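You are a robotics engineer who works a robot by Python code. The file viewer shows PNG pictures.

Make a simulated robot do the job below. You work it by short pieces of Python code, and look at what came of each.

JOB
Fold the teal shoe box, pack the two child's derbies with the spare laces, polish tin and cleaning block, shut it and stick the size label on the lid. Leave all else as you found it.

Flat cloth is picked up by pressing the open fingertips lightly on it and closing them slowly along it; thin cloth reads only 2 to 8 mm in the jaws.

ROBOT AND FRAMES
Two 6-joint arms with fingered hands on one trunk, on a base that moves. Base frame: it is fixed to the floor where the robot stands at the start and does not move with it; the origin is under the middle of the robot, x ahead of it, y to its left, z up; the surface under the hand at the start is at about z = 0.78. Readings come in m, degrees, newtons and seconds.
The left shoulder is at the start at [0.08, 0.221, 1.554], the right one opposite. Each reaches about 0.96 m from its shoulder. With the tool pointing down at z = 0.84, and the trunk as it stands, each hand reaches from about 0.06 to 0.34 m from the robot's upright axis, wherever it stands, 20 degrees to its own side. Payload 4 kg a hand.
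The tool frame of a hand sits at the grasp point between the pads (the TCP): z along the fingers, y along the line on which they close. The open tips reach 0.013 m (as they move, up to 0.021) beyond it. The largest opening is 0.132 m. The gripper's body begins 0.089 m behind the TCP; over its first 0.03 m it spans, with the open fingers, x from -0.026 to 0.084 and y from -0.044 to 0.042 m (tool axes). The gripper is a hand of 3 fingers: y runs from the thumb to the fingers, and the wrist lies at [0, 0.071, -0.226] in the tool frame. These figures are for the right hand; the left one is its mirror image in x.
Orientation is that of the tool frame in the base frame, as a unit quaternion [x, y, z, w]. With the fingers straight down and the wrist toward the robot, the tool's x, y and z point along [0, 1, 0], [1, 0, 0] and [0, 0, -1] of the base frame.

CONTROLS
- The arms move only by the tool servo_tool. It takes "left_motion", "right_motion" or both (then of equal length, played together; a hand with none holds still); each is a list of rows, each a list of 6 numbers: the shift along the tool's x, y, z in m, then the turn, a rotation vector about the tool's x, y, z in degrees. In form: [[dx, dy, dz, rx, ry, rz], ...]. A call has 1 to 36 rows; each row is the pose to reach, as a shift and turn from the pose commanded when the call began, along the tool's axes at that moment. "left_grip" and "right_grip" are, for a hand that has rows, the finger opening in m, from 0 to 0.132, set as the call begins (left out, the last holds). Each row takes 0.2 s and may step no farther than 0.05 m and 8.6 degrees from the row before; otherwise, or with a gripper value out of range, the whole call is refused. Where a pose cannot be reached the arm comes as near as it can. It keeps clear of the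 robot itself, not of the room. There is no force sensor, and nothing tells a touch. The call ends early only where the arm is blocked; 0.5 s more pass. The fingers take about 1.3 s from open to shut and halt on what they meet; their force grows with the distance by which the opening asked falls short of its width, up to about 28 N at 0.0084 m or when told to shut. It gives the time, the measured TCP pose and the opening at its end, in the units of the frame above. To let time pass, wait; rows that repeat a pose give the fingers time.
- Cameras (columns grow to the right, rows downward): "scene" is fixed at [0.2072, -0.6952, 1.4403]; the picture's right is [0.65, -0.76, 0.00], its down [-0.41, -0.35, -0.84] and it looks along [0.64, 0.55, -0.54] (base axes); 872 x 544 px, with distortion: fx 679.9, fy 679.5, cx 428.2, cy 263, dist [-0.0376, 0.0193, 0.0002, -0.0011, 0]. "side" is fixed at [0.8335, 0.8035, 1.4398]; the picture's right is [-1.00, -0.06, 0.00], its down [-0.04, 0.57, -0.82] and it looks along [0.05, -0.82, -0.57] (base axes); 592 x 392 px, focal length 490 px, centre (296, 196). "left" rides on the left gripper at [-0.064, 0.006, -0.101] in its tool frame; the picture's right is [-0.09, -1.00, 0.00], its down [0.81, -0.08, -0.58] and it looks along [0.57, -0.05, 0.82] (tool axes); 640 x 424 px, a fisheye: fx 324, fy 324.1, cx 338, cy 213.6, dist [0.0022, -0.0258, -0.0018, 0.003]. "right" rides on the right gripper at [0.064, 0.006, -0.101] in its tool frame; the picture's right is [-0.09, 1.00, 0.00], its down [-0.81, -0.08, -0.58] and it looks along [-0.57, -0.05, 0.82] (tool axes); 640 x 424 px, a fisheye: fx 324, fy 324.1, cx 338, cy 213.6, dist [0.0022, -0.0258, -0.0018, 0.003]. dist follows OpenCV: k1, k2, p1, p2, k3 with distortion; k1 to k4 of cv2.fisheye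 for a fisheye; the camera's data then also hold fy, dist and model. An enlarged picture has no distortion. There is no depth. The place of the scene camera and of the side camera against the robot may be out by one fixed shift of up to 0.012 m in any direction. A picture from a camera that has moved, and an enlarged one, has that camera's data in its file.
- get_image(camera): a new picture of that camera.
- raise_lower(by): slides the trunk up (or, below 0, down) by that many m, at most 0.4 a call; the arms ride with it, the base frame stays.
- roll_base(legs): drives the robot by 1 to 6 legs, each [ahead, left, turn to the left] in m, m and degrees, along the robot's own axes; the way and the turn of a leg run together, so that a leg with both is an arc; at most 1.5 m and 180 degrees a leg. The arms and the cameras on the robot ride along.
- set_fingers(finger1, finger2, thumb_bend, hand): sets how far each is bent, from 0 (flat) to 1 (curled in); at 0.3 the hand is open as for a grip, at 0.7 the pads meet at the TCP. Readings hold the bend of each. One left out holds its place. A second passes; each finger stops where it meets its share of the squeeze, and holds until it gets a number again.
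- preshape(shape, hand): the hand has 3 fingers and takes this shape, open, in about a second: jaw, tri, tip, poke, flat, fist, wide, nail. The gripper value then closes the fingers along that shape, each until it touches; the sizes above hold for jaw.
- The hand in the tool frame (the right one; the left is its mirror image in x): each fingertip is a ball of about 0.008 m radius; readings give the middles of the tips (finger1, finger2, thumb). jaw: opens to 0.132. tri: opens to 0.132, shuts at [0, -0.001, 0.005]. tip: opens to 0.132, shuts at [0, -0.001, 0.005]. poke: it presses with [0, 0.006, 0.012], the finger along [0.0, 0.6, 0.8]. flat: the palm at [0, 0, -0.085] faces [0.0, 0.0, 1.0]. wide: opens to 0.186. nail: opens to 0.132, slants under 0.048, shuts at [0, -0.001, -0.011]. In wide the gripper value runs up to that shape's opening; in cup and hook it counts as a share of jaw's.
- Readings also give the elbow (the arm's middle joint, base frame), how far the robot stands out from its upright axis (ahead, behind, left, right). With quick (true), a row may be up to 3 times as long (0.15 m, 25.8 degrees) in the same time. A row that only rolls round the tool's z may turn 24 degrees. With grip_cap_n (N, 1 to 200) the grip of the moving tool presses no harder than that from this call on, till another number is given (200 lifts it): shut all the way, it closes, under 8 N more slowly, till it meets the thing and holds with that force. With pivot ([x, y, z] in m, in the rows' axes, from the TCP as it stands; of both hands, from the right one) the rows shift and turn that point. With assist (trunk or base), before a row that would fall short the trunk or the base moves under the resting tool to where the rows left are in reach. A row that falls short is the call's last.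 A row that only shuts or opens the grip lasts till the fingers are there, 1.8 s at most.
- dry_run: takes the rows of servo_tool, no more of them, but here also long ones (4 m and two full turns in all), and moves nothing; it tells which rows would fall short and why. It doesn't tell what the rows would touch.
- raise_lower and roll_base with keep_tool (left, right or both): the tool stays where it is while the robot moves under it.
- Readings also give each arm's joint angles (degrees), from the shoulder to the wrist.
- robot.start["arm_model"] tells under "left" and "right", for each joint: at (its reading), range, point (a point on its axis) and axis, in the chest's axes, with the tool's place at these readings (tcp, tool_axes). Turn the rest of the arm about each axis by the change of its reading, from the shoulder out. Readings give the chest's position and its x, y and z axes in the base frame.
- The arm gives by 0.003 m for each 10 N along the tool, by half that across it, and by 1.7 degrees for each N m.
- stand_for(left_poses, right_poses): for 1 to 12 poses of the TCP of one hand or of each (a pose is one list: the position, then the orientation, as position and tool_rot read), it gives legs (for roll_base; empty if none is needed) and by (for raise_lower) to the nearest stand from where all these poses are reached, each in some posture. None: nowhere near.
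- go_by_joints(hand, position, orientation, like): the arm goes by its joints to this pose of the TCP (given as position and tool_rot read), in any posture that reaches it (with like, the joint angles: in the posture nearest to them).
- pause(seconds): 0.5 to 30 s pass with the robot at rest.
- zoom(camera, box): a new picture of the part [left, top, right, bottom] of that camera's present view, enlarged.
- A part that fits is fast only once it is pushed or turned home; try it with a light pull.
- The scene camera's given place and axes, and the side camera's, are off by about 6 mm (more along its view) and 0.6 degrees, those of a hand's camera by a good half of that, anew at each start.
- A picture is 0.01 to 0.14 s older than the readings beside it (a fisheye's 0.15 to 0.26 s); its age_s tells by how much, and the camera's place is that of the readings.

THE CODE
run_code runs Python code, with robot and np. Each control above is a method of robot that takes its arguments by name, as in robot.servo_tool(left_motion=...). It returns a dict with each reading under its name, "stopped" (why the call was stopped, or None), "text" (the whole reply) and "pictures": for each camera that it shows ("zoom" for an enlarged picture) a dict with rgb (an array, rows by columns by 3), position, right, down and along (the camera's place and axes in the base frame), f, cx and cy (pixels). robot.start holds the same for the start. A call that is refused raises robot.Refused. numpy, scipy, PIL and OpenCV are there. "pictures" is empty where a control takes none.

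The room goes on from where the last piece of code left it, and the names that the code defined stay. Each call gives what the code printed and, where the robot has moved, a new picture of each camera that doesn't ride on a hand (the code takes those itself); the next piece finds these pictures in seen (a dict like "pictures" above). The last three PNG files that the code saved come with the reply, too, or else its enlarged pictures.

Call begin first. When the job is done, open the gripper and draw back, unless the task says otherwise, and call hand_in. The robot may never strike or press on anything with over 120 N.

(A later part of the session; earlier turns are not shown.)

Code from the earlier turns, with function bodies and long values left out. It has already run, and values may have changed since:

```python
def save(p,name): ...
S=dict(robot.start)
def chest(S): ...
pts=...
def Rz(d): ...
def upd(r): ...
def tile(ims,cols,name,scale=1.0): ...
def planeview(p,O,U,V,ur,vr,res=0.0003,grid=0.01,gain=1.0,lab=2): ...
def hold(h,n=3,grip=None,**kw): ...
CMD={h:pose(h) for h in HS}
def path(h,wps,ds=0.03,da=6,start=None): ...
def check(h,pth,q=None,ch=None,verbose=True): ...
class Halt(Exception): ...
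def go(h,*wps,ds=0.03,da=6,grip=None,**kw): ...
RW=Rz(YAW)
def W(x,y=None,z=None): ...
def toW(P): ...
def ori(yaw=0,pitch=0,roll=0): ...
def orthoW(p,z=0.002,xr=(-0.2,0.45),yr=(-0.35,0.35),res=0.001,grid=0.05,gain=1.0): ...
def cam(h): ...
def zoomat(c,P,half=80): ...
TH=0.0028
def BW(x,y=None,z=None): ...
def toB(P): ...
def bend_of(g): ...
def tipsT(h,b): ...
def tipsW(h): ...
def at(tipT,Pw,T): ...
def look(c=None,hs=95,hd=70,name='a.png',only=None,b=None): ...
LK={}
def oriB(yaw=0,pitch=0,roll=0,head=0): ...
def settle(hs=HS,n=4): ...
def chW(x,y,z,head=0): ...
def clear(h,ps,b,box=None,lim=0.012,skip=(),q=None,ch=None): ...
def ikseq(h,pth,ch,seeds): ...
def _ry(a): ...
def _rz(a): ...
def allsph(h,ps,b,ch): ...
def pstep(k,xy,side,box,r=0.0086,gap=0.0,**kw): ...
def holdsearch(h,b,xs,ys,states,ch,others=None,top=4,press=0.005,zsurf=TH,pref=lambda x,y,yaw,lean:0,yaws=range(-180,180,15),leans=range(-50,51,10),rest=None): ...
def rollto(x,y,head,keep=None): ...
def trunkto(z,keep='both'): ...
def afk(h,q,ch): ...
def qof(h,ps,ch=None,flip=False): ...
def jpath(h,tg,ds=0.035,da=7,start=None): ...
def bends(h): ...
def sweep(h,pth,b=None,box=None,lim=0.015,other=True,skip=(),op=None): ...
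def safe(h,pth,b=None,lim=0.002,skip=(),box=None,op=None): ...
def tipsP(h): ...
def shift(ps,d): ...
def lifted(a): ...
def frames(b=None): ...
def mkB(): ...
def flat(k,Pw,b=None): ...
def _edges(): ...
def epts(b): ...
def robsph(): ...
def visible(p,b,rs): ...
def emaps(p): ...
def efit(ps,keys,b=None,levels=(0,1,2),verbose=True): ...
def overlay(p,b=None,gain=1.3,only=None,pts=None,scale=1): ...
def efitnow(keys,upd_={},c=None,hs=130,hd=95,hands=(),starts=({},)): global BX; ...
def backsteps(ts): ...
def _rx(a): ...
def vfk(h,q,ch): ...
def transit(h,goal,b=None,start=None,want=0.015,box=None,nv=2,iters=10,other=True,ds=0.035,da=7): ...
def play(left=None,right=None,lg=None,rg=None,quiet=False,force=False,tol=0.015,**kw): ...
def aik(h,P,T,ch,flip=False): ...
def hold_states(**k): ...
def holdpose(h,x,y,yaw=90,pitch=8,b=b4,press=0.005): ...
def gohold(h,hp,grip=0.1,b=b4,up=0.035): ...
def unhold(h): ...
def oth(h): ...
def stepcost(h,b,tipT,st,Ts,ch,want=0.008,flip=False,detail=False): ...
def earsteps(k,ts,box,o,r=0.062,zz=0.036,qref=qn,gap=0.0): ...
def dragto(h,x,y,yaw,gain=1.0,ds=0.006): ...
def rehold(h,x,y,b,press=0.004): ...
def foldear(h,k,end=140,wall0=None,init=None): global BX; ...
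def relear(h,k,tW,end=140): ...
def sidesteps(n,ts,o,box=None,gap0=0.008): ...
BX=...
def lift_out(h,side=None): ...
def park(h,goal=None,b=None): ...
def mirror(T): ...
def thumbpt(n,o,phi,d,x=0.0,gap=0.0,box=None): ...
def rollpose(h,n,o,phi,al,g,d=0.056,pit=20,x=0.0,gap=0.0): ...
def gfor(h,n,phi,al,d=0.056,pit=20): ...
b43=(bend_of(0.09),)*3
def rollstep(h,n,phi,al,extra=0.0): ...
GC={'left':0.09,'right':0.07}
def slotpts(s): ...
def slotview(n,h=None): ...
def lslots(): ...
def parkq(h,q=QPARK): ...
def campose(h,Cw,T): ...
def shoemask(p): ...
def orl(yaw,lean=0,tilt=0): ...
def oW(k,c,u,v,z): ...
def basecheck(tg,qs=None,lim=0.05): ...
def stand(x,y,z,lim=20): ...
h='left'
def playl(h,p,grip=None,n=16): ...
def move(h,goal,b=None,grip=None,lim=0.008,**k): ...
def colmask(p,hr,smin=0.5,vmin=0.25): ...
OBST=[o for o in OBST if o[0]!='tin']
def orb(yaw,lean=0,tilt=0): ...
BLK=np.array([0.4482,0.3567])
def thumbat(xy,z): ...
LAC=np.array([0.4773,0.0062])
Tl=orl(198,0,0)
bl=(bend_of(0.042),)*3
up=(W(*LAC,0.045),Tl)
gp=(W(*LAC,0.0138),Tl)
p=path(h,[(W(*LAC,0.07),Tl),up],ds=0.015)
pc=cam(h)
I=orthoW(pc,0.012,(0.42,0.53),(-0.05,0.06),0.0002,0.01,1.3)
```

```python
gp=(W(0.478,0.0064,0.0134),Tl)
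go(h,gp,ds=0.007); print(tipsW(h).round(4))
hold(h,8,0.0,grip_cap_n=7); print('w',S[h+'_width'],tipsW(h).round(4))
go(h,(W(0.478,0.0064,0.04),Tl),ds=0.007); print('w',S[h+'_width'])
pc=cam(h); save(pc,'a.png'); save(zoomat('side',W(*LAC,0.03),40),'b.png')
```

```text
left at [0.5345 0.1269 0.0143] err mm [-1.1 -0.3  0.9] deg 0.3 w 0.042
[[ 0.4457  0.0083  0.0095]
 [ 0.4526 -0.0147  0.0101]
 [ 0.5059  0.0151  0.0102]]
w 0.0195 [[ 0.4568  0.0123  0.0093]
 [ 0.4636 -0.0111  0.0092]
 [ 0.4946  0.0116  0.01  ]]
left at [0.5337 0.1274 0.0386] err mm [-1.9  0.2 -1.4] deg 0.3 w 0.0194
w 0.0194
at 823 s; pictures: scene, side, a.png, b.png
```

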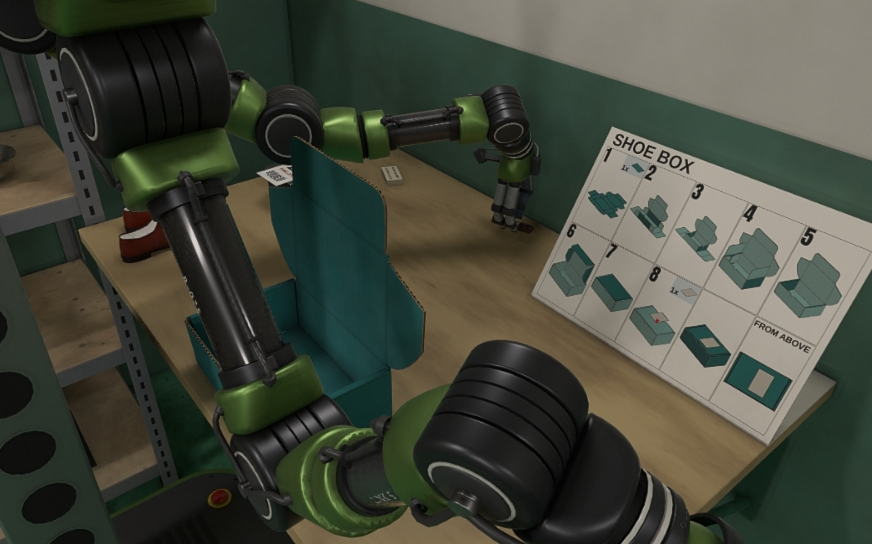

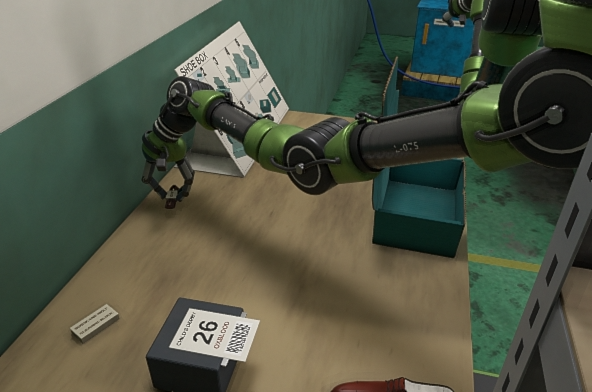

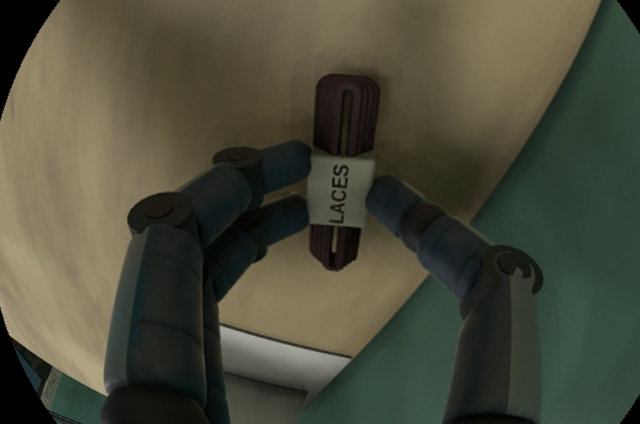

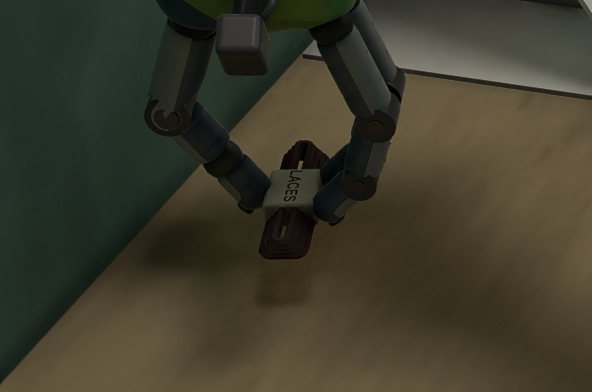

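```python
p=path(h,[(W(0.45,0.03,0.10),Tl),(W(0.36,0.22,0.13),orl(205))],ds=0.025); safe(h,p,lim=0.01); playl(h,p)
stand(-0.62,0.0,0.58)
def placeflat(x,y,z,g,yaw=180):
    over=(BW(x-0.015,y,0.125),orb(yaw)); dn=(BW(x,y,z+TH),orb(yaw))
    p=path(h,[(BW(-0.015,0.13,0.16),orb(yaw+(6 if S['left_joint angles'][6]<0 else -6))),over,shift(dn,[0,0,0.03])],ds=0.025); check(h,p+[dn]); w=sweep(h,p+[dn],(bend_of(g),)*3,lim=0.015)
    if any(v[0]<2 for k,v in w.items() if k not in('base','table')): raise Halt('close')
    playl(h,p); settle(h,2); go(h,dn,ds=0.006); hold(h,4,g); GC[h]=g; print(S[h+'_width'],toB(tipsP(h)).round(4))
    go(h,shift(dn,[0,0,0.03]),ds=0.01,quiet=True); go(h,over,ds=0.025,quiet=True)
placeflat(0.016,-0.052,0.0138,0.034)
pc=cam(h); overlay(pc).save('c.png'); look()
```

```text
sweep left n 12 mg 17 {}
left at [0.4138 0.34   0.1287] err mm [ 0.4  1.5 -1.3] deg 0.3 w 0.0194
basecheck {}
trunk None [-0.2541  0.0825  0.576 ]
basecheck {}
roll None [-0.6178 -0.0038  0.5766] [0.0903, 0.1257, -11.2]
check left n 20 margin 17@0 err 0.0000 maxstep 6 [ -42.   32.    0.   59.  -28.  -61. -132.]
sweep left n 20 mg 17 {'lid': (4, 'th.1', 18), 'B': (4, 'th.1', 19), 'table': (3, 'f1.3tip', 19), 'base': (0, 'f1.3tip', 19)}
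left at [ 0.0145 -0.0541  0.0444] err mm [-1.5 -2.1 -2.2] deg 0.2 w 0.0197
settle {'left': [-0.6, 0.0, -1.1]}
left at [ 0.0161 -0.0521  0.018 ] err mm [ 0.1 -0.1  1.4] deg 0.4 w 0.02
0.0333 [[-0.0079 -0.0398  0.0127]
 [-0.0088 -0.0641  0.0131]
 [ 0.0425 -0.0522  0.0136]]
at 844 s; pictures: scene, side, c.png, a.png, b.png
```

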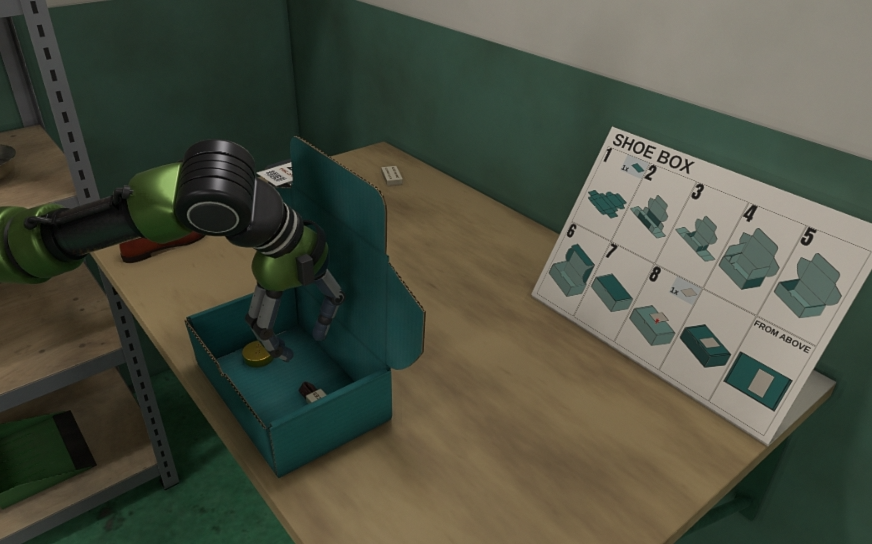

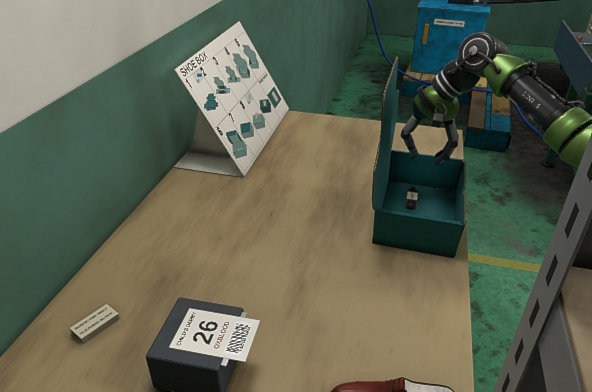

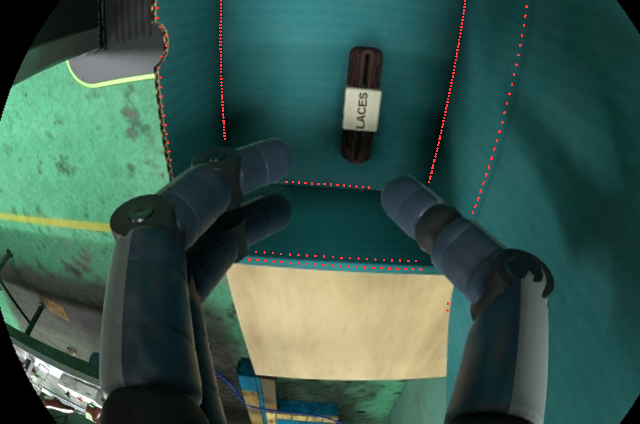

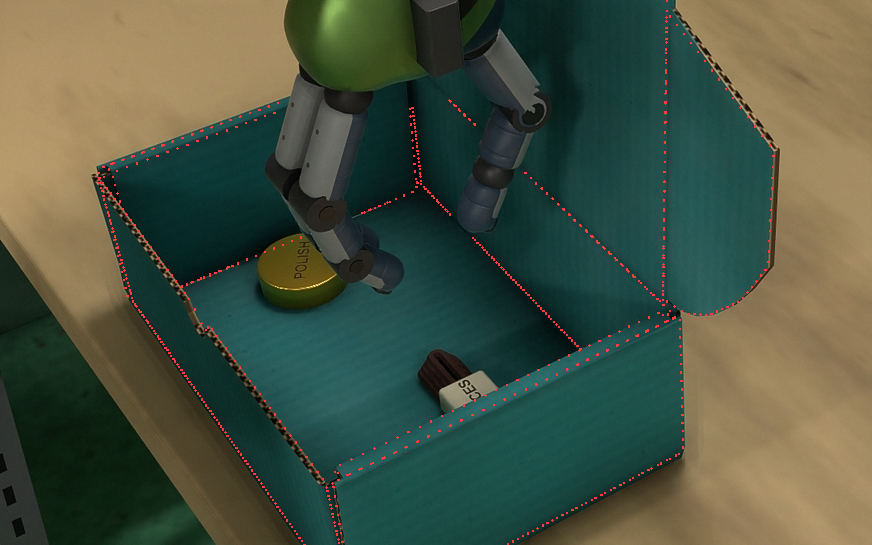

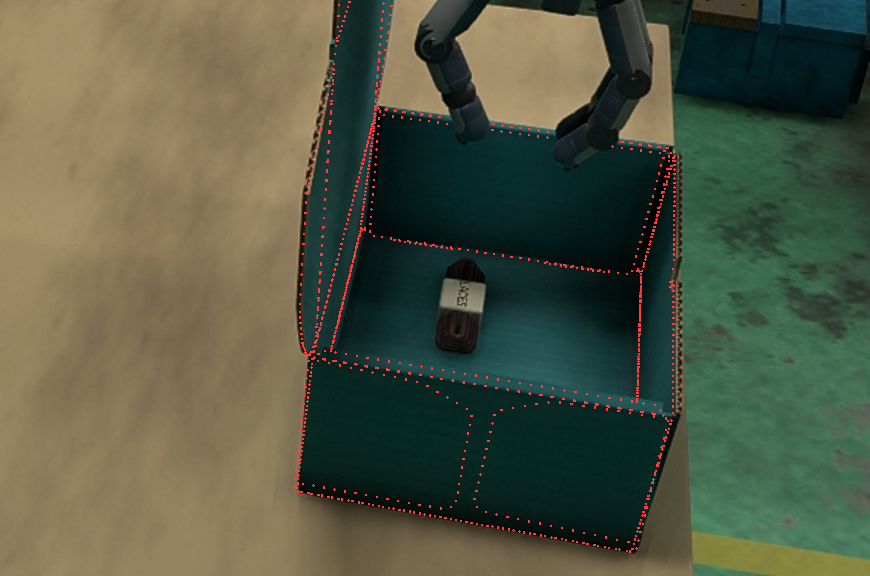

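```python
gpush=0.036; bp=(bend_of(gpush),)*3; tt=tipsT('left',bp); print(tt)
def pushT(pit=35):
    d=tt[1]-tt[2]; a=np.degrees(np.arctan2(d[0],d[1])); best=None
    for s in(1,-1):
        T=oriB(90,pit)@Rz(s*a); e=(RW@Rz(BX['yaw'])).T@T@d
        if best is None or abs(e[0])<best[0]: best=(abs(e[0]),T)
    return best[1]
Tp=pushT(); mid=(tt[1]+tt[2])/2
def pushpose(x,y,z=0.0098): return at(mid,BW(x,y,z+TH),Tp)
a,b_=pushpose(-0.012,-0.040),pushpose(0.046,-0.050)
for ps in(a,b_): print(toB(ps[0]+tt@Tp.T).round(4),qof(h,ps),clear(h,ps,bp,None,0.02))
hi=shift(a,[-0.03,0.02,0.13]); print(qof(h,hi))
side=(W(-0.10,0.20,0.20),orl(185)); p=path(h,[(BW(-0.02,0.1,0.18),orb(185))]); p+=transit(h,(W(-0.08,0.22,0.2),ori(90,30)),bp,start=p[-1],iters=14); p+=transit(h,hi,bp,start=p[-1]); sweep(h,p,bp,lim=0.03)
```

```text
[[-0.012   0.0262  0.005 ]
 [ 0.012   0.0262  0.005 ]
 [ 0.     -0.0272  0.004 ]]
[[ 0.0075 -0.0179  0.0256]
 [-0.0117 -0.0127  0.0122]
 [-0.0123 -0.0673  0.013 ]] (array([-39.5285,  12.9525,  -0.    ,  82.0847,  20.9665, -54.7438,  97.288 ]), np.float64(12.042659761012555)) {'table': (4, 'f2.3tip'), 'base': (1, 'f2.3tip'), 'F': (1, 'body'), 'iR': (17, 'th.1')}
[[ 0.0655 -0.0279  0.0256]
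 [ 0.0463 -0.0227  0.0122]
 [ 0.0457 -0.0773  0.013 ]] (array([-36.4275,  21.8559,  -0.    ,  69.3271,  24.3552, -52.3788,  91.8908]), np.float64(43.75712092758648)) {'table': (4, 'f2.3tip'), 'base': (1, 'f2.3tip'), 'F': (19, 'clip'), 'B': (7, 'f1.3tip'), 'eFR': (20, 'th.1'), 'eBR': (12, 'th.1'), 'oR': (15, 'th.1'), 'iR': (7, 'th.1')}
(array([-39.8977,  11.0462,  -0.    , 106.778 ,  17.2529, -76.2022, 105.8093]), np.float64(6.92627878957911))
sweep left n 58 mg 7 {'lid': (25, 'th.1', 0)}
at 844 s; pictures: none, as the robot has not moved
```

```python
def pushpose(x,y,pit,z=0.0098): return at(mid,BW(x,y,z+TH),pushT(pit))
p=path(h,[(BW(-0.02,0.1,0.18),orb(185))]); p+=transit(h,(W(-0.08,0.24,0.2),ori(90,30)),bp,start=p[-1],iters=14); safe(h,p,bp,lim=0.012); playl(h,p,gpush)
stand(-0.65,-0.10,0.58)
pts=[pushpose(x,y,pt) for x,y,pt in[(-0.012,-0.040,25),(0.0,-0.042,26),(0.015,-0.045,29),(0.03,-0.048,32),(0.047,-0.050,35)]]
hi=shift(pts[0],[-0.01,0.01,0.12])
p=transit(h,hi,bp)+path(h,[shift(pts[0],[0,0,0.025])],start=hi,ds=0.025); safe(h,p+pts,bp,lim=0.003,skip=('base','table'))
playl(h,p); settle(h,2); go(h,pts[0],ds=0.008); print(toB(tipsP(h)).round(4))
go(h,*pts[1:],ds=0.005); print(toB(tipsP(h)).round(4))
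go(h,shift(pts[-1],[-0.012,0.0,0.004]),shift(pts[-2],[-0.01,0.01,0.05]),shift(pts[-2],[-0.03,0.03,0.12]),ds=0.02,quiet=True)
pc=cam(h); overlay(pc).save('c.png'); look()
```

```text
sweep left n 46 mg 10 {'tuck': (11, 'f2.3tip', 24), 'dL': (13, 'th.3tip', 26)}
Traceback (most recent call last):
  File "code146", line 2, in <module>
    p=path(h,[(BW(-0.02,0.1,0.18),orb(185))]); p+=transit(h,(W(-0.08,0.24,0.2),ori(90,30)),bp,start=p[-1],iters=14); safe(h,p,bp,lim=0.012); playl(h,p,gpush)
                                                                                                                     ~~~~^^^^^^^^^^^^^^^^^^
  File "code40", line 35, in safe
    if any(v[0]<lim*1000 for v in w.values()): raise Halt('too close')
                                               ^^^^^^^^^^^^^^^^^^^^^^^
Halt: too close
at 844 s; pictures: none, as the robot has not moved
```

```python
def flipto(goal,b,grip=None,via=None):
    via=via or (W(-0.07,0.27,0.2),orl(215) if S['left_joint angles'][6]<0 else orl(130))
    p=path(h,[(BW(-0.02,0.12,0.18),None)]) if toW(CMD[h][0])[1]<0.05 else []
    p+=jpath(h,[via],start=p[-1] if p else None); p+=transit(h,goal,b,start=p[-1],iters=14,want=0.025); safe(h,p,b,lim=0.015); playl(h,p,grip)
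flipto((W(-0.08,0.28,0.2),ori(90,30)),bp,gpush)
stand(-0.65,-0.10,0.58)
pts=[pushpose(x,y,pt) for x,y,pt in[(-0.012,-0.040,25),(0.0,-0.042,26),(0.015,-0.045,29),(0.03,-0.048,32),(0.047,-0.050,35)]]
hi=shift(pts[0],[-0.01,0.01,0.12])
p=transit(h,hi,bp)+path(h,[shift(pts[0],[0,0,0.025])],start=hi,ds=0.025); safe(h,p+pts,bp,lim=0.003,skip=('base','table'))
playl(h,p); settle(h,2); go(h,pts[0],ds=0.008); print(toB(tipsP(h)).round(4))
go(h,*pts[1:],ds=0.005); print(toB(tipsP(h)).round(4))
go(h,shift(pts[-1],[-0.012,0.0,0.004]),shift(pts[-2],[-0.01,0.01,0.05]),shift(pts[-2],[-0.03,0.03,0.12]),ds=0.02,quiet=True)
pc=cam(h); overlay(pc).save('c.png'); look()
```

```text
sweep left n 52 mg 7 {}
left at [-0.0268  0.3899  0.2026] err mm [0.9 0.1 2.6] deg 0.4 w 0.0354
basecheck {}
roll None [-0.6519 -0.1079  0.5757] [0.0376, 0.0248, -11.1]
sweep left n 20 mg 8 {'F': (5, 'clip', 16), 'iR': (7, 'th.1', 19), 'eBR': (12, 'th.1', 19), 'B': (6, 'f1.3tip', 19)}
left at [-0.0063 -0.0431  0.0427] err mm [ 2.2 -2.3 -1.5] deg 0.5 w 0.0354
settle {'left': [1.3, -0.7, -0.2]}
left at [-0.0079 -0.0404  0.0224] err mm [0.6 0.5 3.2] deg 0.8 w 0.0358
[[ 0.01   -0.0175  0.0261]
 [-0.0123 -0.0123  0.0146]
 [-0.0123 -0.0665  0.0166]]
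left at [ 0.0487 -0.0514  0.021 ] err mm [-0.6 -0.6  1.3] deg 0.3 w 0.0356
[[ 0.0668 -0.0287  0.0267]
 [ 0.0478 -0.0239  0.0128]
 [ 0.0452 -0.0775  0.0145]]
at 871 s; pictures: scene, side, c.png, a.png, b.png
```

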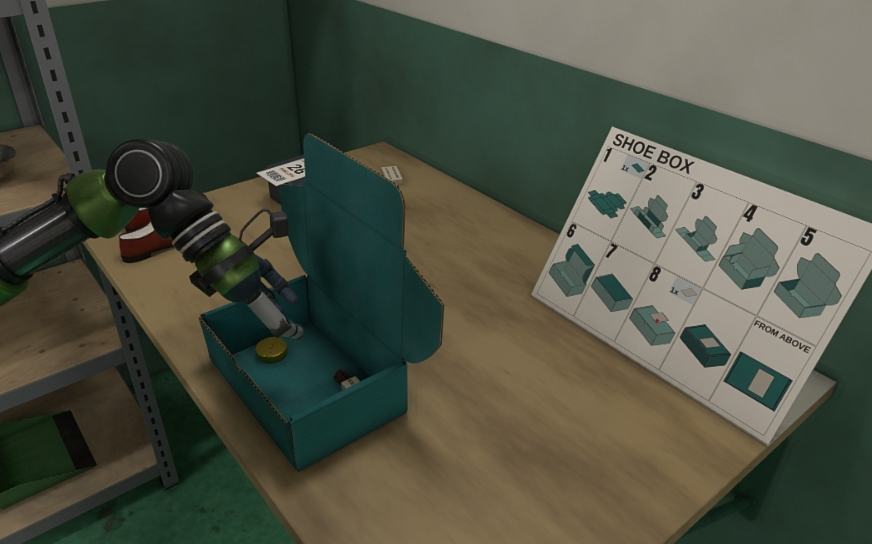

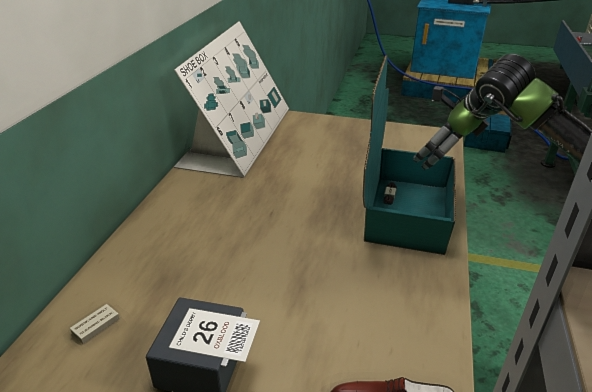

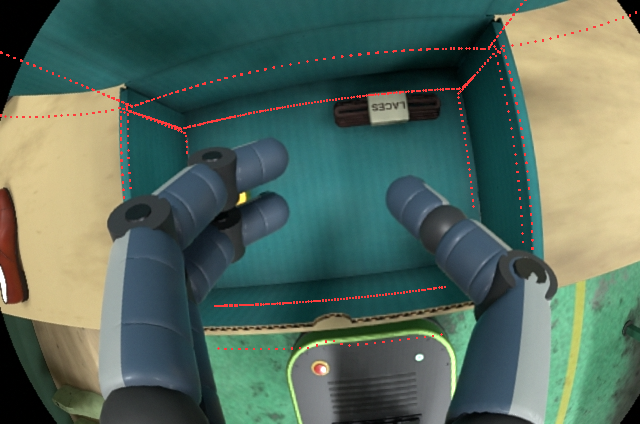

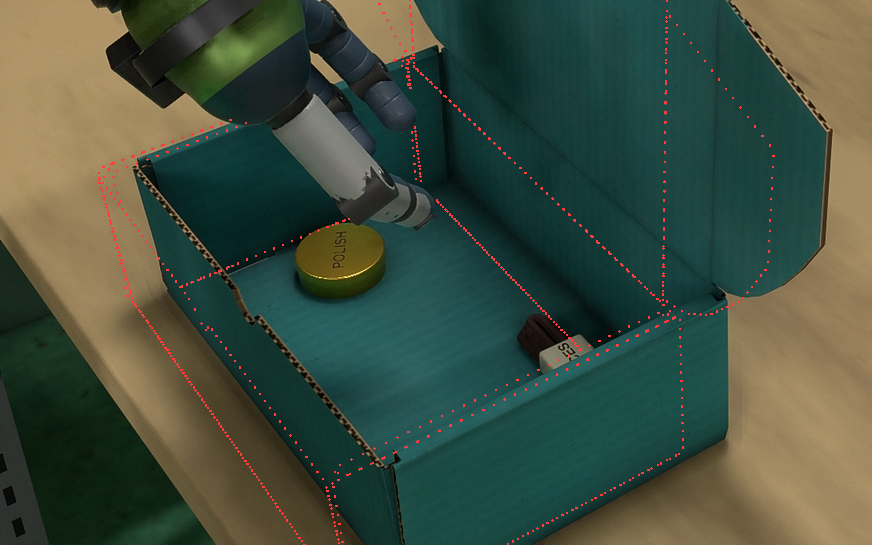

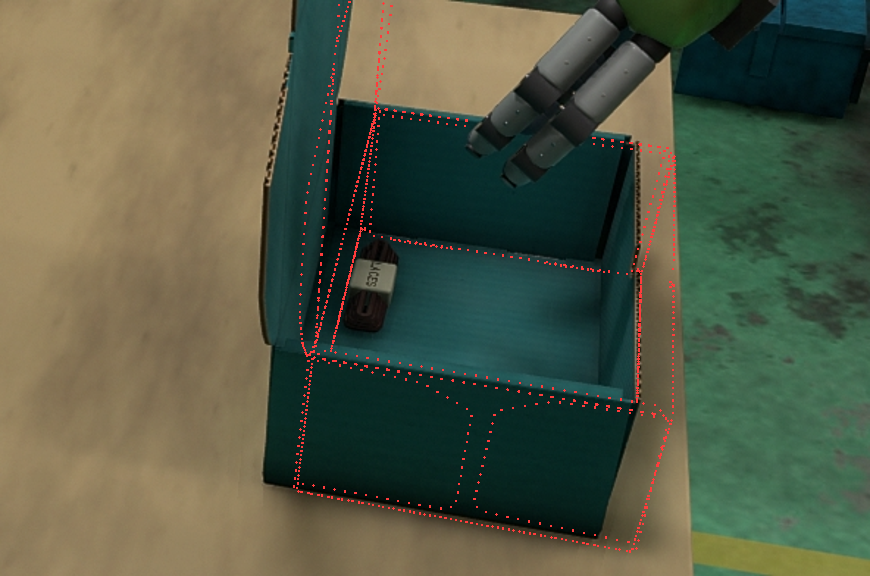

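```python
efitnow(['x','y','yaw'],dict(x=-0.036,y=-0.113,yaw=0),hands=('left',),starts=({},dict(yaw=1),dict(yaw=-1,x=-0.038)))
def floorview(p,z,gain=1.5,res=0.0004):
    O=BW(0,0,z); U=BW(1,0,z)-O; V=BW(0,1,z)-O
    return planeview(p,O,-V,-U,(-0.135,0.135),(-0.095,0.095),res=res,grid=0.01,gain=gain)
tile([floorview(LK['left'],0.012),floorview(LK['scene'],0.016,2.2)],2,'c.png')
```

```text
efit {'x': -0.04, 'y': -0.1155, 'yaw': 0.1} [668, 668, 668]
at 871 s; pictures: a.png, b.png, c.png
```

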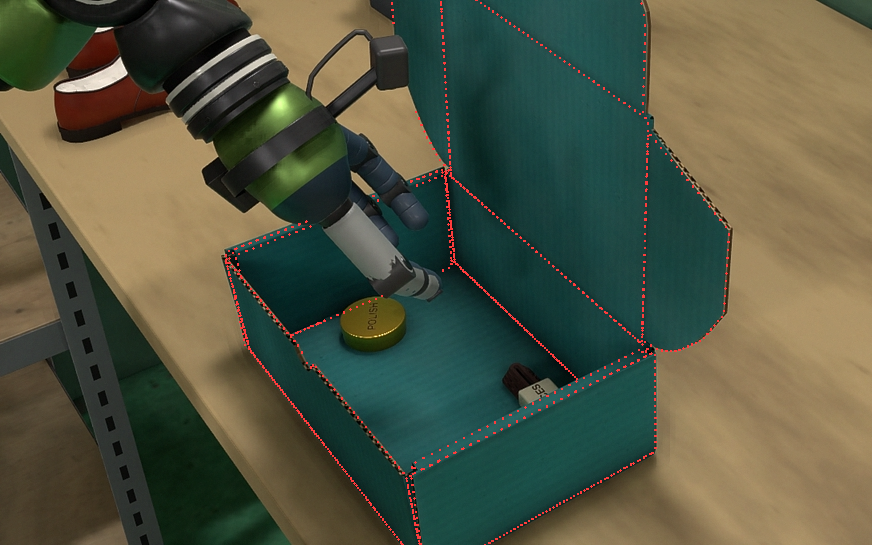

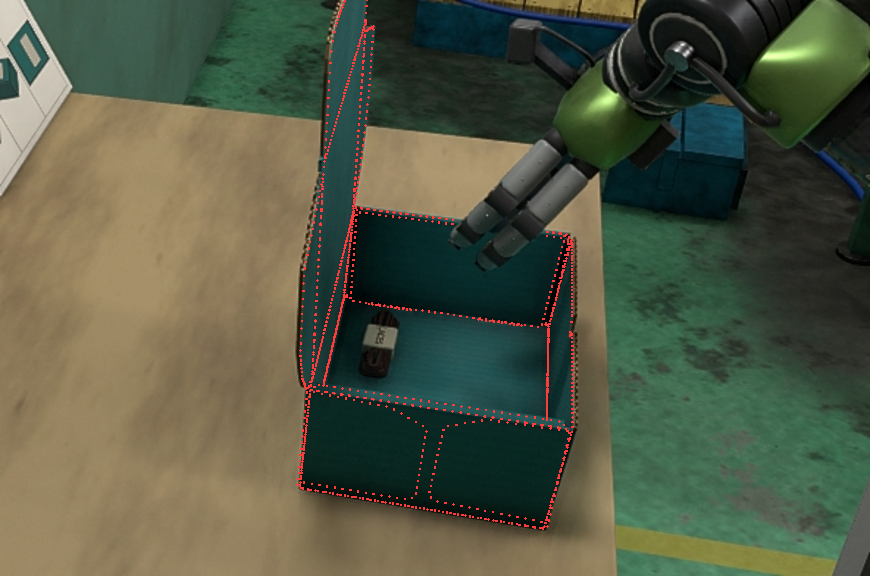

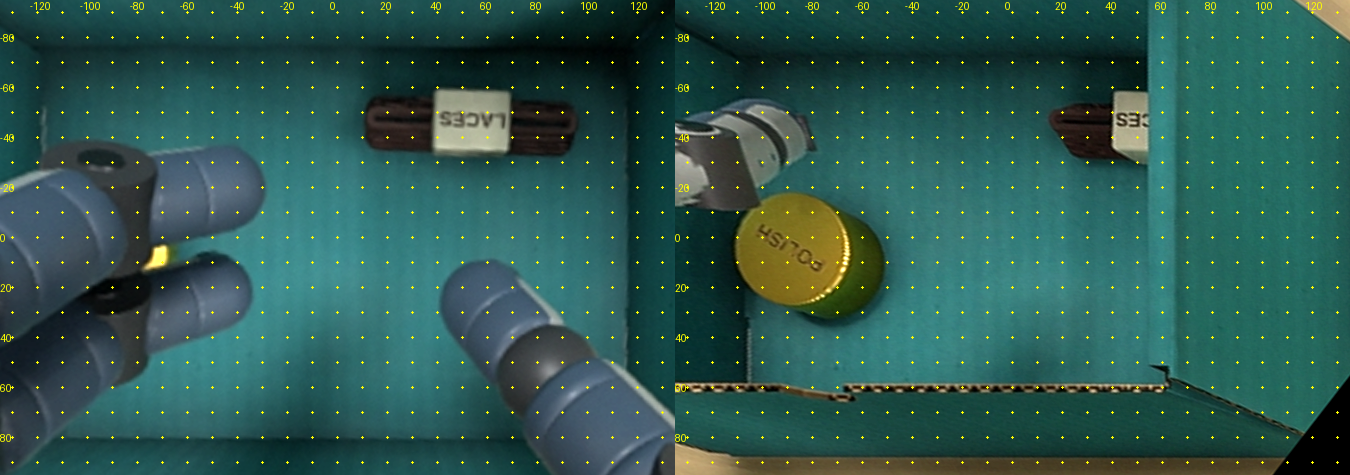

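```python
OBST=[o for o in OBST if o[0]!='tinB']
pts=[pushpose(x,y,pt,0.0105) for x,y,pt in[(0.021,-0.048,27),(0.033,-0.049,31),(0.046,-0.050,35)]]
p=path(h,[shift(pts[0],[0,0,0.09]),shift(pts[0],[0,0,0.02])],ds=0.025); safe(h,p+pts,bp,lim=0.003,skip=('base','table'))
playl(h,p); settle(h,2); go(h,pts[0],ds=0.008); print(toB(tipsP(h)).round(4))
go(h,*pts[1:],ds=0.005); print(toB(tipsP(h)).round(4))
go(h,shift(pts[-1],[-0.01,0.0,0.004]),shift(pts[-2],[-0.01,0.01,0.05]),shift(pts[-2],[-0.03,0.03,0.12]),ds=0.02,quiet=True)
efitnow(['x','y','yaw'],hands=('left',))
tile([floorview(LK['left'],0.012),floorview(LK['scene'],0.016,2.2)],2,'c.png')
```

```text
sweep left n 9 mg 33 {'sR': (14, 'th.1', 5), 'iR': (7, 'th.1', 8), 'eFR': (14, 'th.1', 6), 'F': (14, 'clip', 6), 'eBR': (12, 'th.1', 8), 'B': (7, 'f1.3tip', 8)}
left at [ 0.0243 -0.0503  0.0414] err mm [-0.  -1.5  1.4] deg 0.4 w 0.0374
settle {'left': [-1.7, -1.7, 0.7]}
left at [ 0.0252 -0.0467  0.0231] err mm [0.9 2.2 3.1] deg 0.5 w 0.0374
[[ 0.0423 -0.0232  0.0266]
 [ 0.0224 -0.0188  0.0158]
 [ 0.0212 -0.0734  0.0164]]
left at [ 0.0484 -0.0486  0.0212] err mm [0.1 2.2 0.8] deg 0.5 w 0.0345
[[ 0.0664 -0.0265  0.0258]
 [ 0.047  -0.0195  0.0132]
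 [ 0.0462 -0.0753  0.0145]]
efit {'x': -0.04, 'y': -0.1158, 'yaw': 0.1} score 673
at 880 s; pictures: scene, side, a.png, b.png, c.png
```

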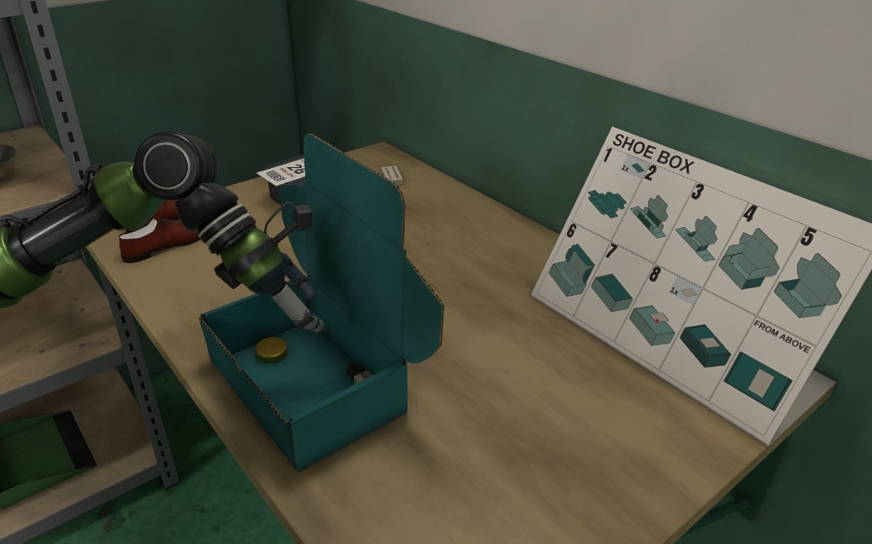

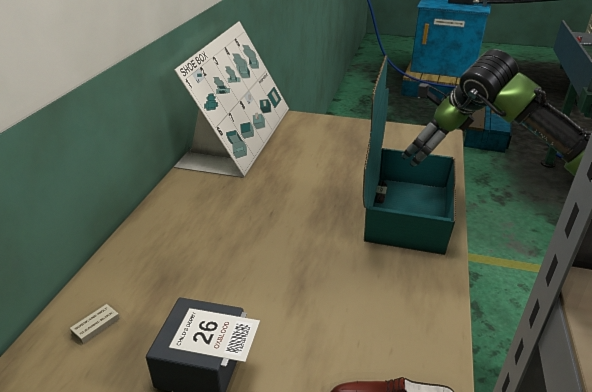

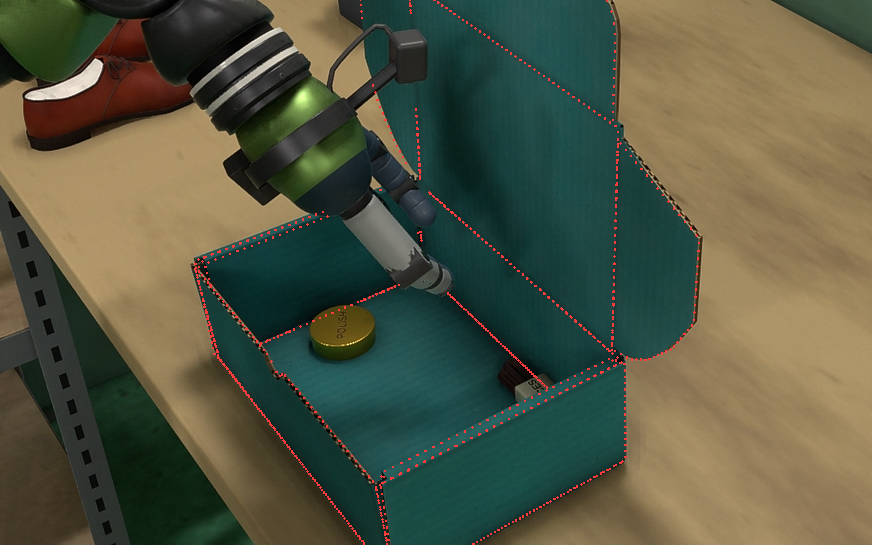

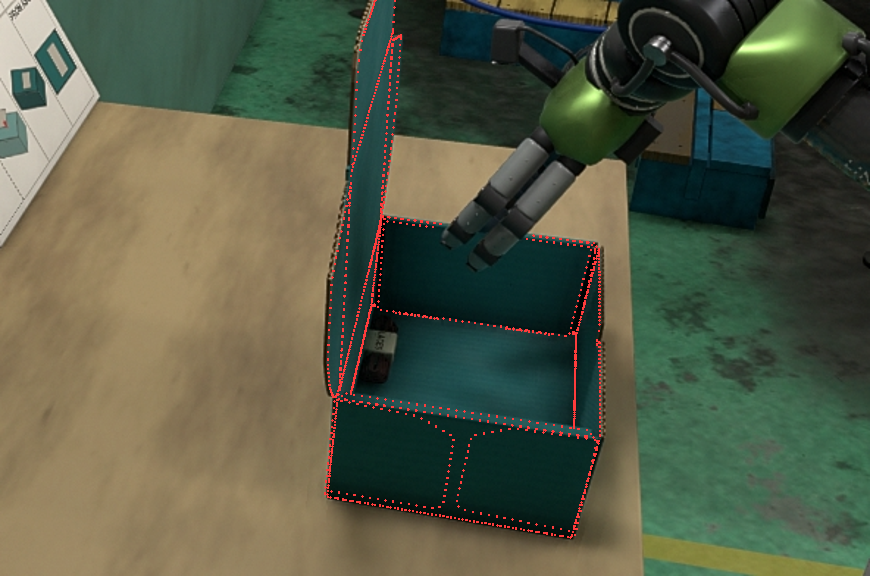

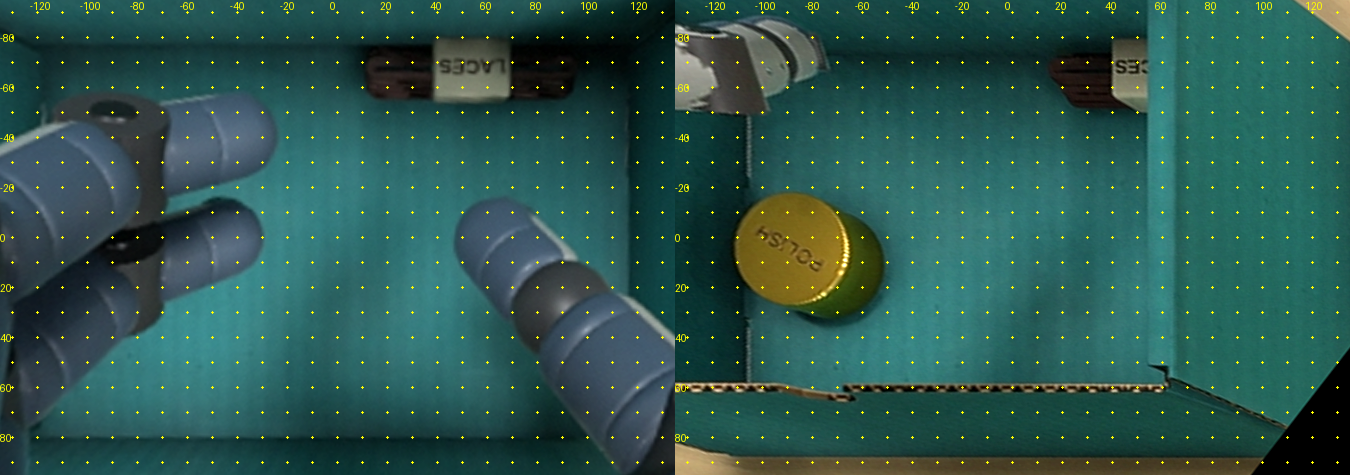

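```python
cs=(-0.29,0.06,0.51); ch=chW(*cs); Tb=orl(156); bb=(bend_of(0.052),)*3
for z in(0.014,0.045,0.14):
    ps=(W(*BLK,z),Tb); q,m=qof(h,ps,ch); print(q.round(),round(m),clear(h,ps,bb,None,0.06,q=q,ch=ch))
trav=(W(0.42,0.33,0.14),orl(150)); qt,m=qof(h,trav,ch)
P,T=vfk(h,qt[None],chest(S)); goal=(P[0],T[0]); print(toW(goal[0]))
p=path(h,[(BW(-0.04,0.05,0.17),None)]); p+=transit(h,goal,start=p[-1],want=0.025); safe(h,p,lim=0.012); playl(h,p,0.052)
stand(-0.65,0.06,0.58); stand(*cs)
p=path(h,[(W(*BLK,0.10),Tb),(W(*BLK,0.05),Tb)],ds=0.02); safe(h,p,bb,lim=0.01); playl(h,p); settle(h,2); upd(robot.pause(seconds=0.5))
pc=cam(h); print(tipsW(h).round(4)); orthoW(pc,0.0142,(0.39,0.51),(0.30,0.42),0.0002,0.01,1.1).save('a.png')
```

```text
[ 10.  39.   0.  57.  24. -63. 142.] 30 {'table': (1, 'f1.3tip'), 'wall': (46, 'th.1')}
[ 10.  39.   0.  62.  23. -68. 144.] 28 {'table': (32, 'f1.3tip'), 'wall': (46, 'th.1')}
[ 10.  42.   0.  72.  21. -80. 149.] 23 {'wall': (46, 'th.1')}
[0.0577 0.1647 0.2059]
sweep left n 17 mg 23 {}
left at [0.0973 0.2825 0.2044] err mm [-0.9  2.2 -1.5] deg 0.3 w 0.0513
basecheck {}
roll None [-0.6525  0.063   0.5764] [0.0685, 0.1934, -11.2]
basecheck {}
roll None [-0.2871  0.0586  0.577 ] [0.4301, 0.1114, -11.0]
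basecheck {}
trunk None [-0.2889  0.0604  0.5087]
sweep left n 6 mg 25 {}
left at [0.4902 0.4719 0.0517] err mm [1.2 0.3 1.7] deg 0.3 w 0.0513
settle {'left': [1.1, 1.1, -0.2]}
[[0.423  0.3806 0.0434]
 [0.4143 0.3589 0.0439]
 [0.4816 0.342  0.0464]]
at 897 s; pictures: scene, side, a.png
```

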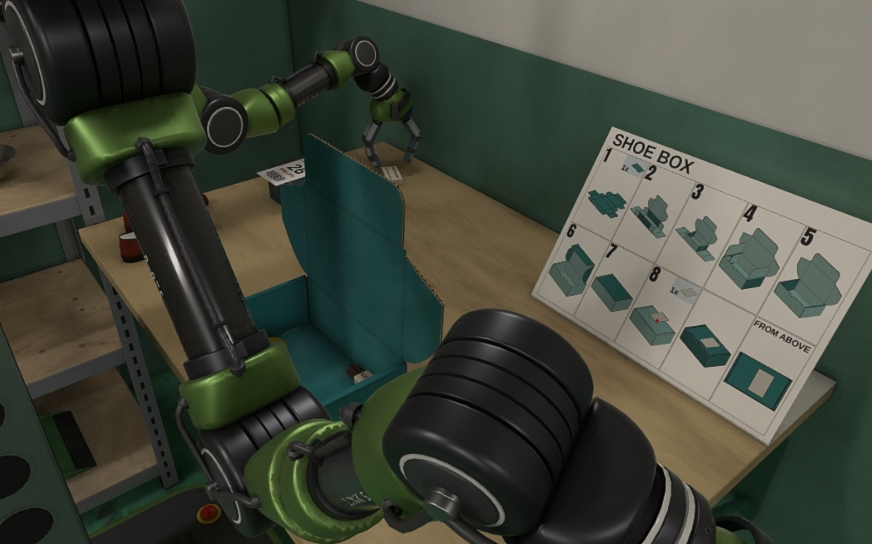

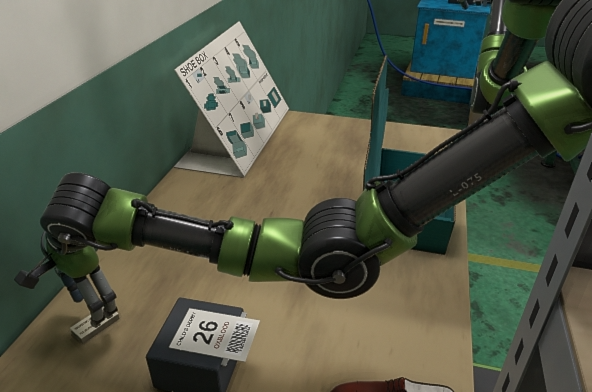

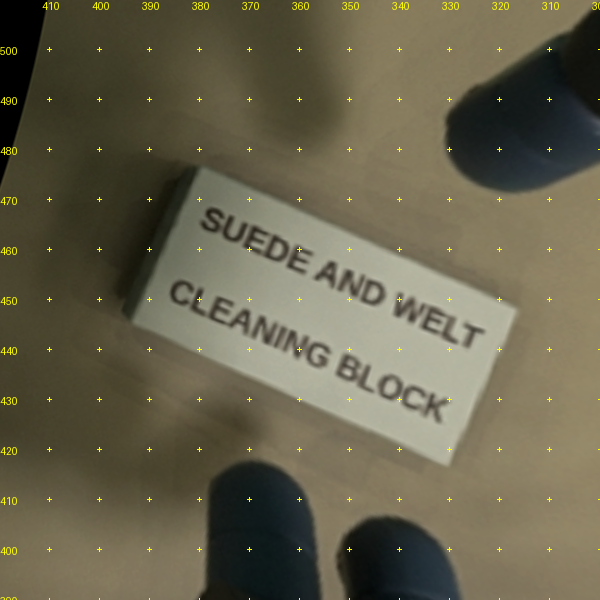

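```python
BLK=np.array([0.4475,0.3555]); gp=(W(*BLK,0.0145),Tb)
go(h,gp,ds=0.007); print(tipsW(h).round(4))
hold(h,8,0.0,grip_cap_n=8); print('w',S[h+'_width'],tipsW(h).round(4))
go(h,(W(*BLK,0.04),Tb),ds=0.007); print('w',S[h+'_width'])
pc=cam(h); save(pc,'a.png')
for cs in[(-0.62,-0.40,0.58),(-0.62,-0.46,0.58),(-0.60,-0.50,0.58)]:
    ch=chW(*cs); print(cs,[(qof(h,(BW(0.01,y,z),orb(180)),ch)[0][6].round(),qof(h,(BW(0.01,y,z),orb(180)),ch)[1].round()) for y in(0.025,-0.035) for z in(0.017,0.15)])
```

```text
left at [0.4885 0.4699 0.0147] err mm [ 0.2 -0.5  0.2] deg 0.6 w 0.0513
[[0.4216 0.3797 0.0082]
 [0.4129 0.3579 0.0085]
 [0.4802 0.3412 0.0117]]
w 0.0324 [[0.4323 0.3746 0.0088]
 [0.4223 0.3534 0.0073]
 [0.4708 0.3446 0.0098]]
left at [0.4888 0.4695 0.0403] err mm [ 0.4 -0.9  0.3] deg 0.6 w 0.0325
w 0.0325
(-0.62, -0.4, 0.58) [(np.float64(167.0), np.float64(5.0)), (np.float64(170.0), np.float64(2.0)), (np.float64(176.0), np.float64(-4.0)), (np.float64(177.0), np.float64(-5.0))]
(-0.62, -0.46, 0.58) [(np.float64(159.0), np.float64(13.0)), (np.float64(164.0), np.float64(8.0)), (np.float64(167.0), np.float64(5.0)), (np.float64(170.0), np.float64(2.0))]
(-0.6, -0.5, 0.58) [(np.float64(153.0), np.float64(19.0)), (np.float64(159.0), np.float64(13.0)), (np.float64(161.0), np.float64(11.0)), (np.float64(166.0), np.float64(6.0))]
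at 902 s; pictures: scene, side, a.png
```

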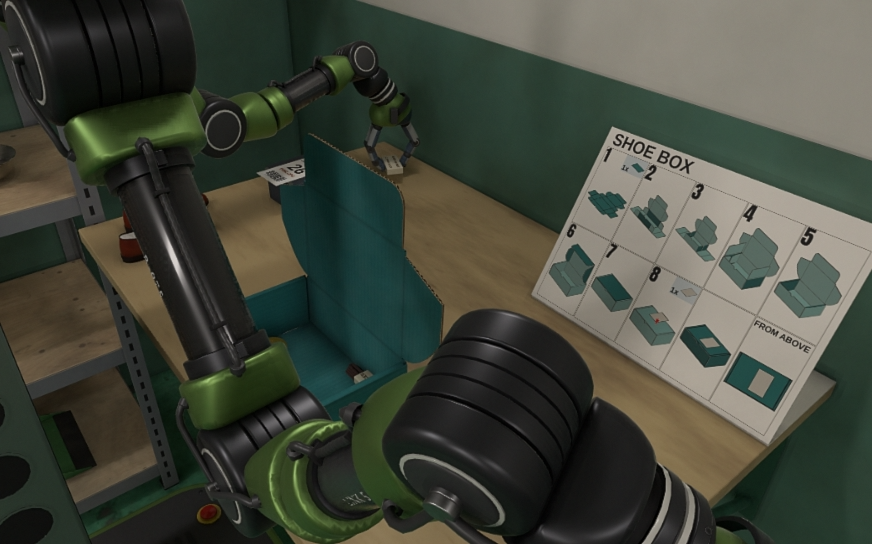

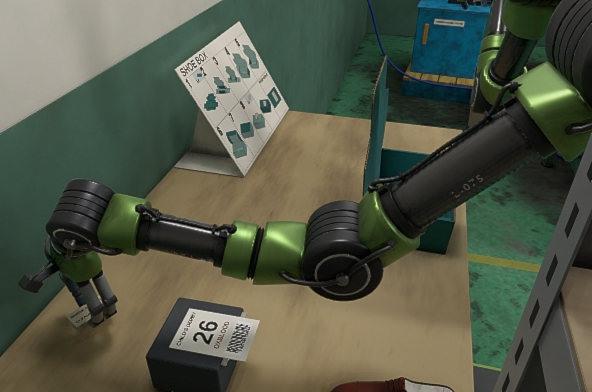

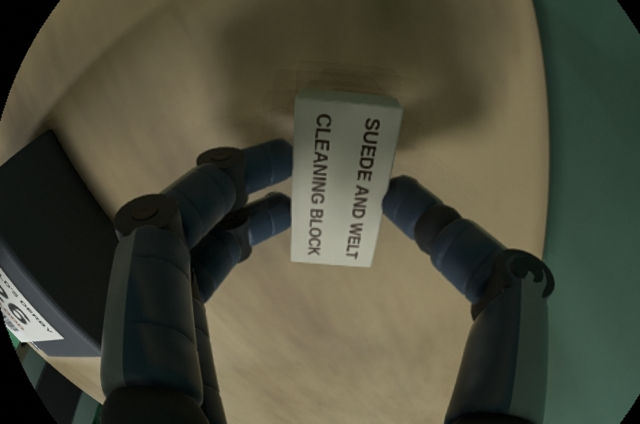

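```python
p=path(h,[(W(*BLK,0.15),Tb),(W(0.27,0.33,0.16),orl(160))],ds=0.025); safe(h,p,lim=0.01); playl(h,p)
stand(-0.62,0.06,0.56)
stand(-0.62,-0.22,0.56)
p=path(h,[(W(-0.07,0.17,0.18),orl(170))],ds=0.025); safe(h,p,lim=0.01); playl(h,p)
stand(-0.62,-0.47,0.56)
efitnow(['x','y','yaw'],hands=('left',))
tile([floorview(LK['left'],0.016),floorview(LK['scene'],0.016,2.2)],2,'c.png')
```

```text
sweep left n 13 mg 13 {}
left at [0.3114 0.4464 0.1594] err mm [ 0.7  1.2 -0.6] deg 0.5 w 0.0325
basecheck {('left', 'shoeA'): (40, 'arm', np.float64(0.0))}
trunk None [-0.2893  0.0578  0.5596]
basecheck {}
roll None [-0.6351  0.0627  0.5597] [0.0835, 0.1885, -11.1]
basecheck {}
roll None [-0.6186 -0.2209  0.558 ] [0.0502, -0.0926, -11.1]
sweep left n 6 mg 14 {}
left at [-0.0287  0.2856  0.1765] err mm [ 0.8 -0.2 -3.5] deg 0.1 w 0.0324
basecheck {}
roll None [-0.6277 -0.469   0.5588] [-0.0076, -0.3306, -10.9]
efit {'x': -0.04, 'y': -0.116, 'yaw': 0.1} score 641
at 917 s; pictures: scene, side, a.png, b.png, c.png
```

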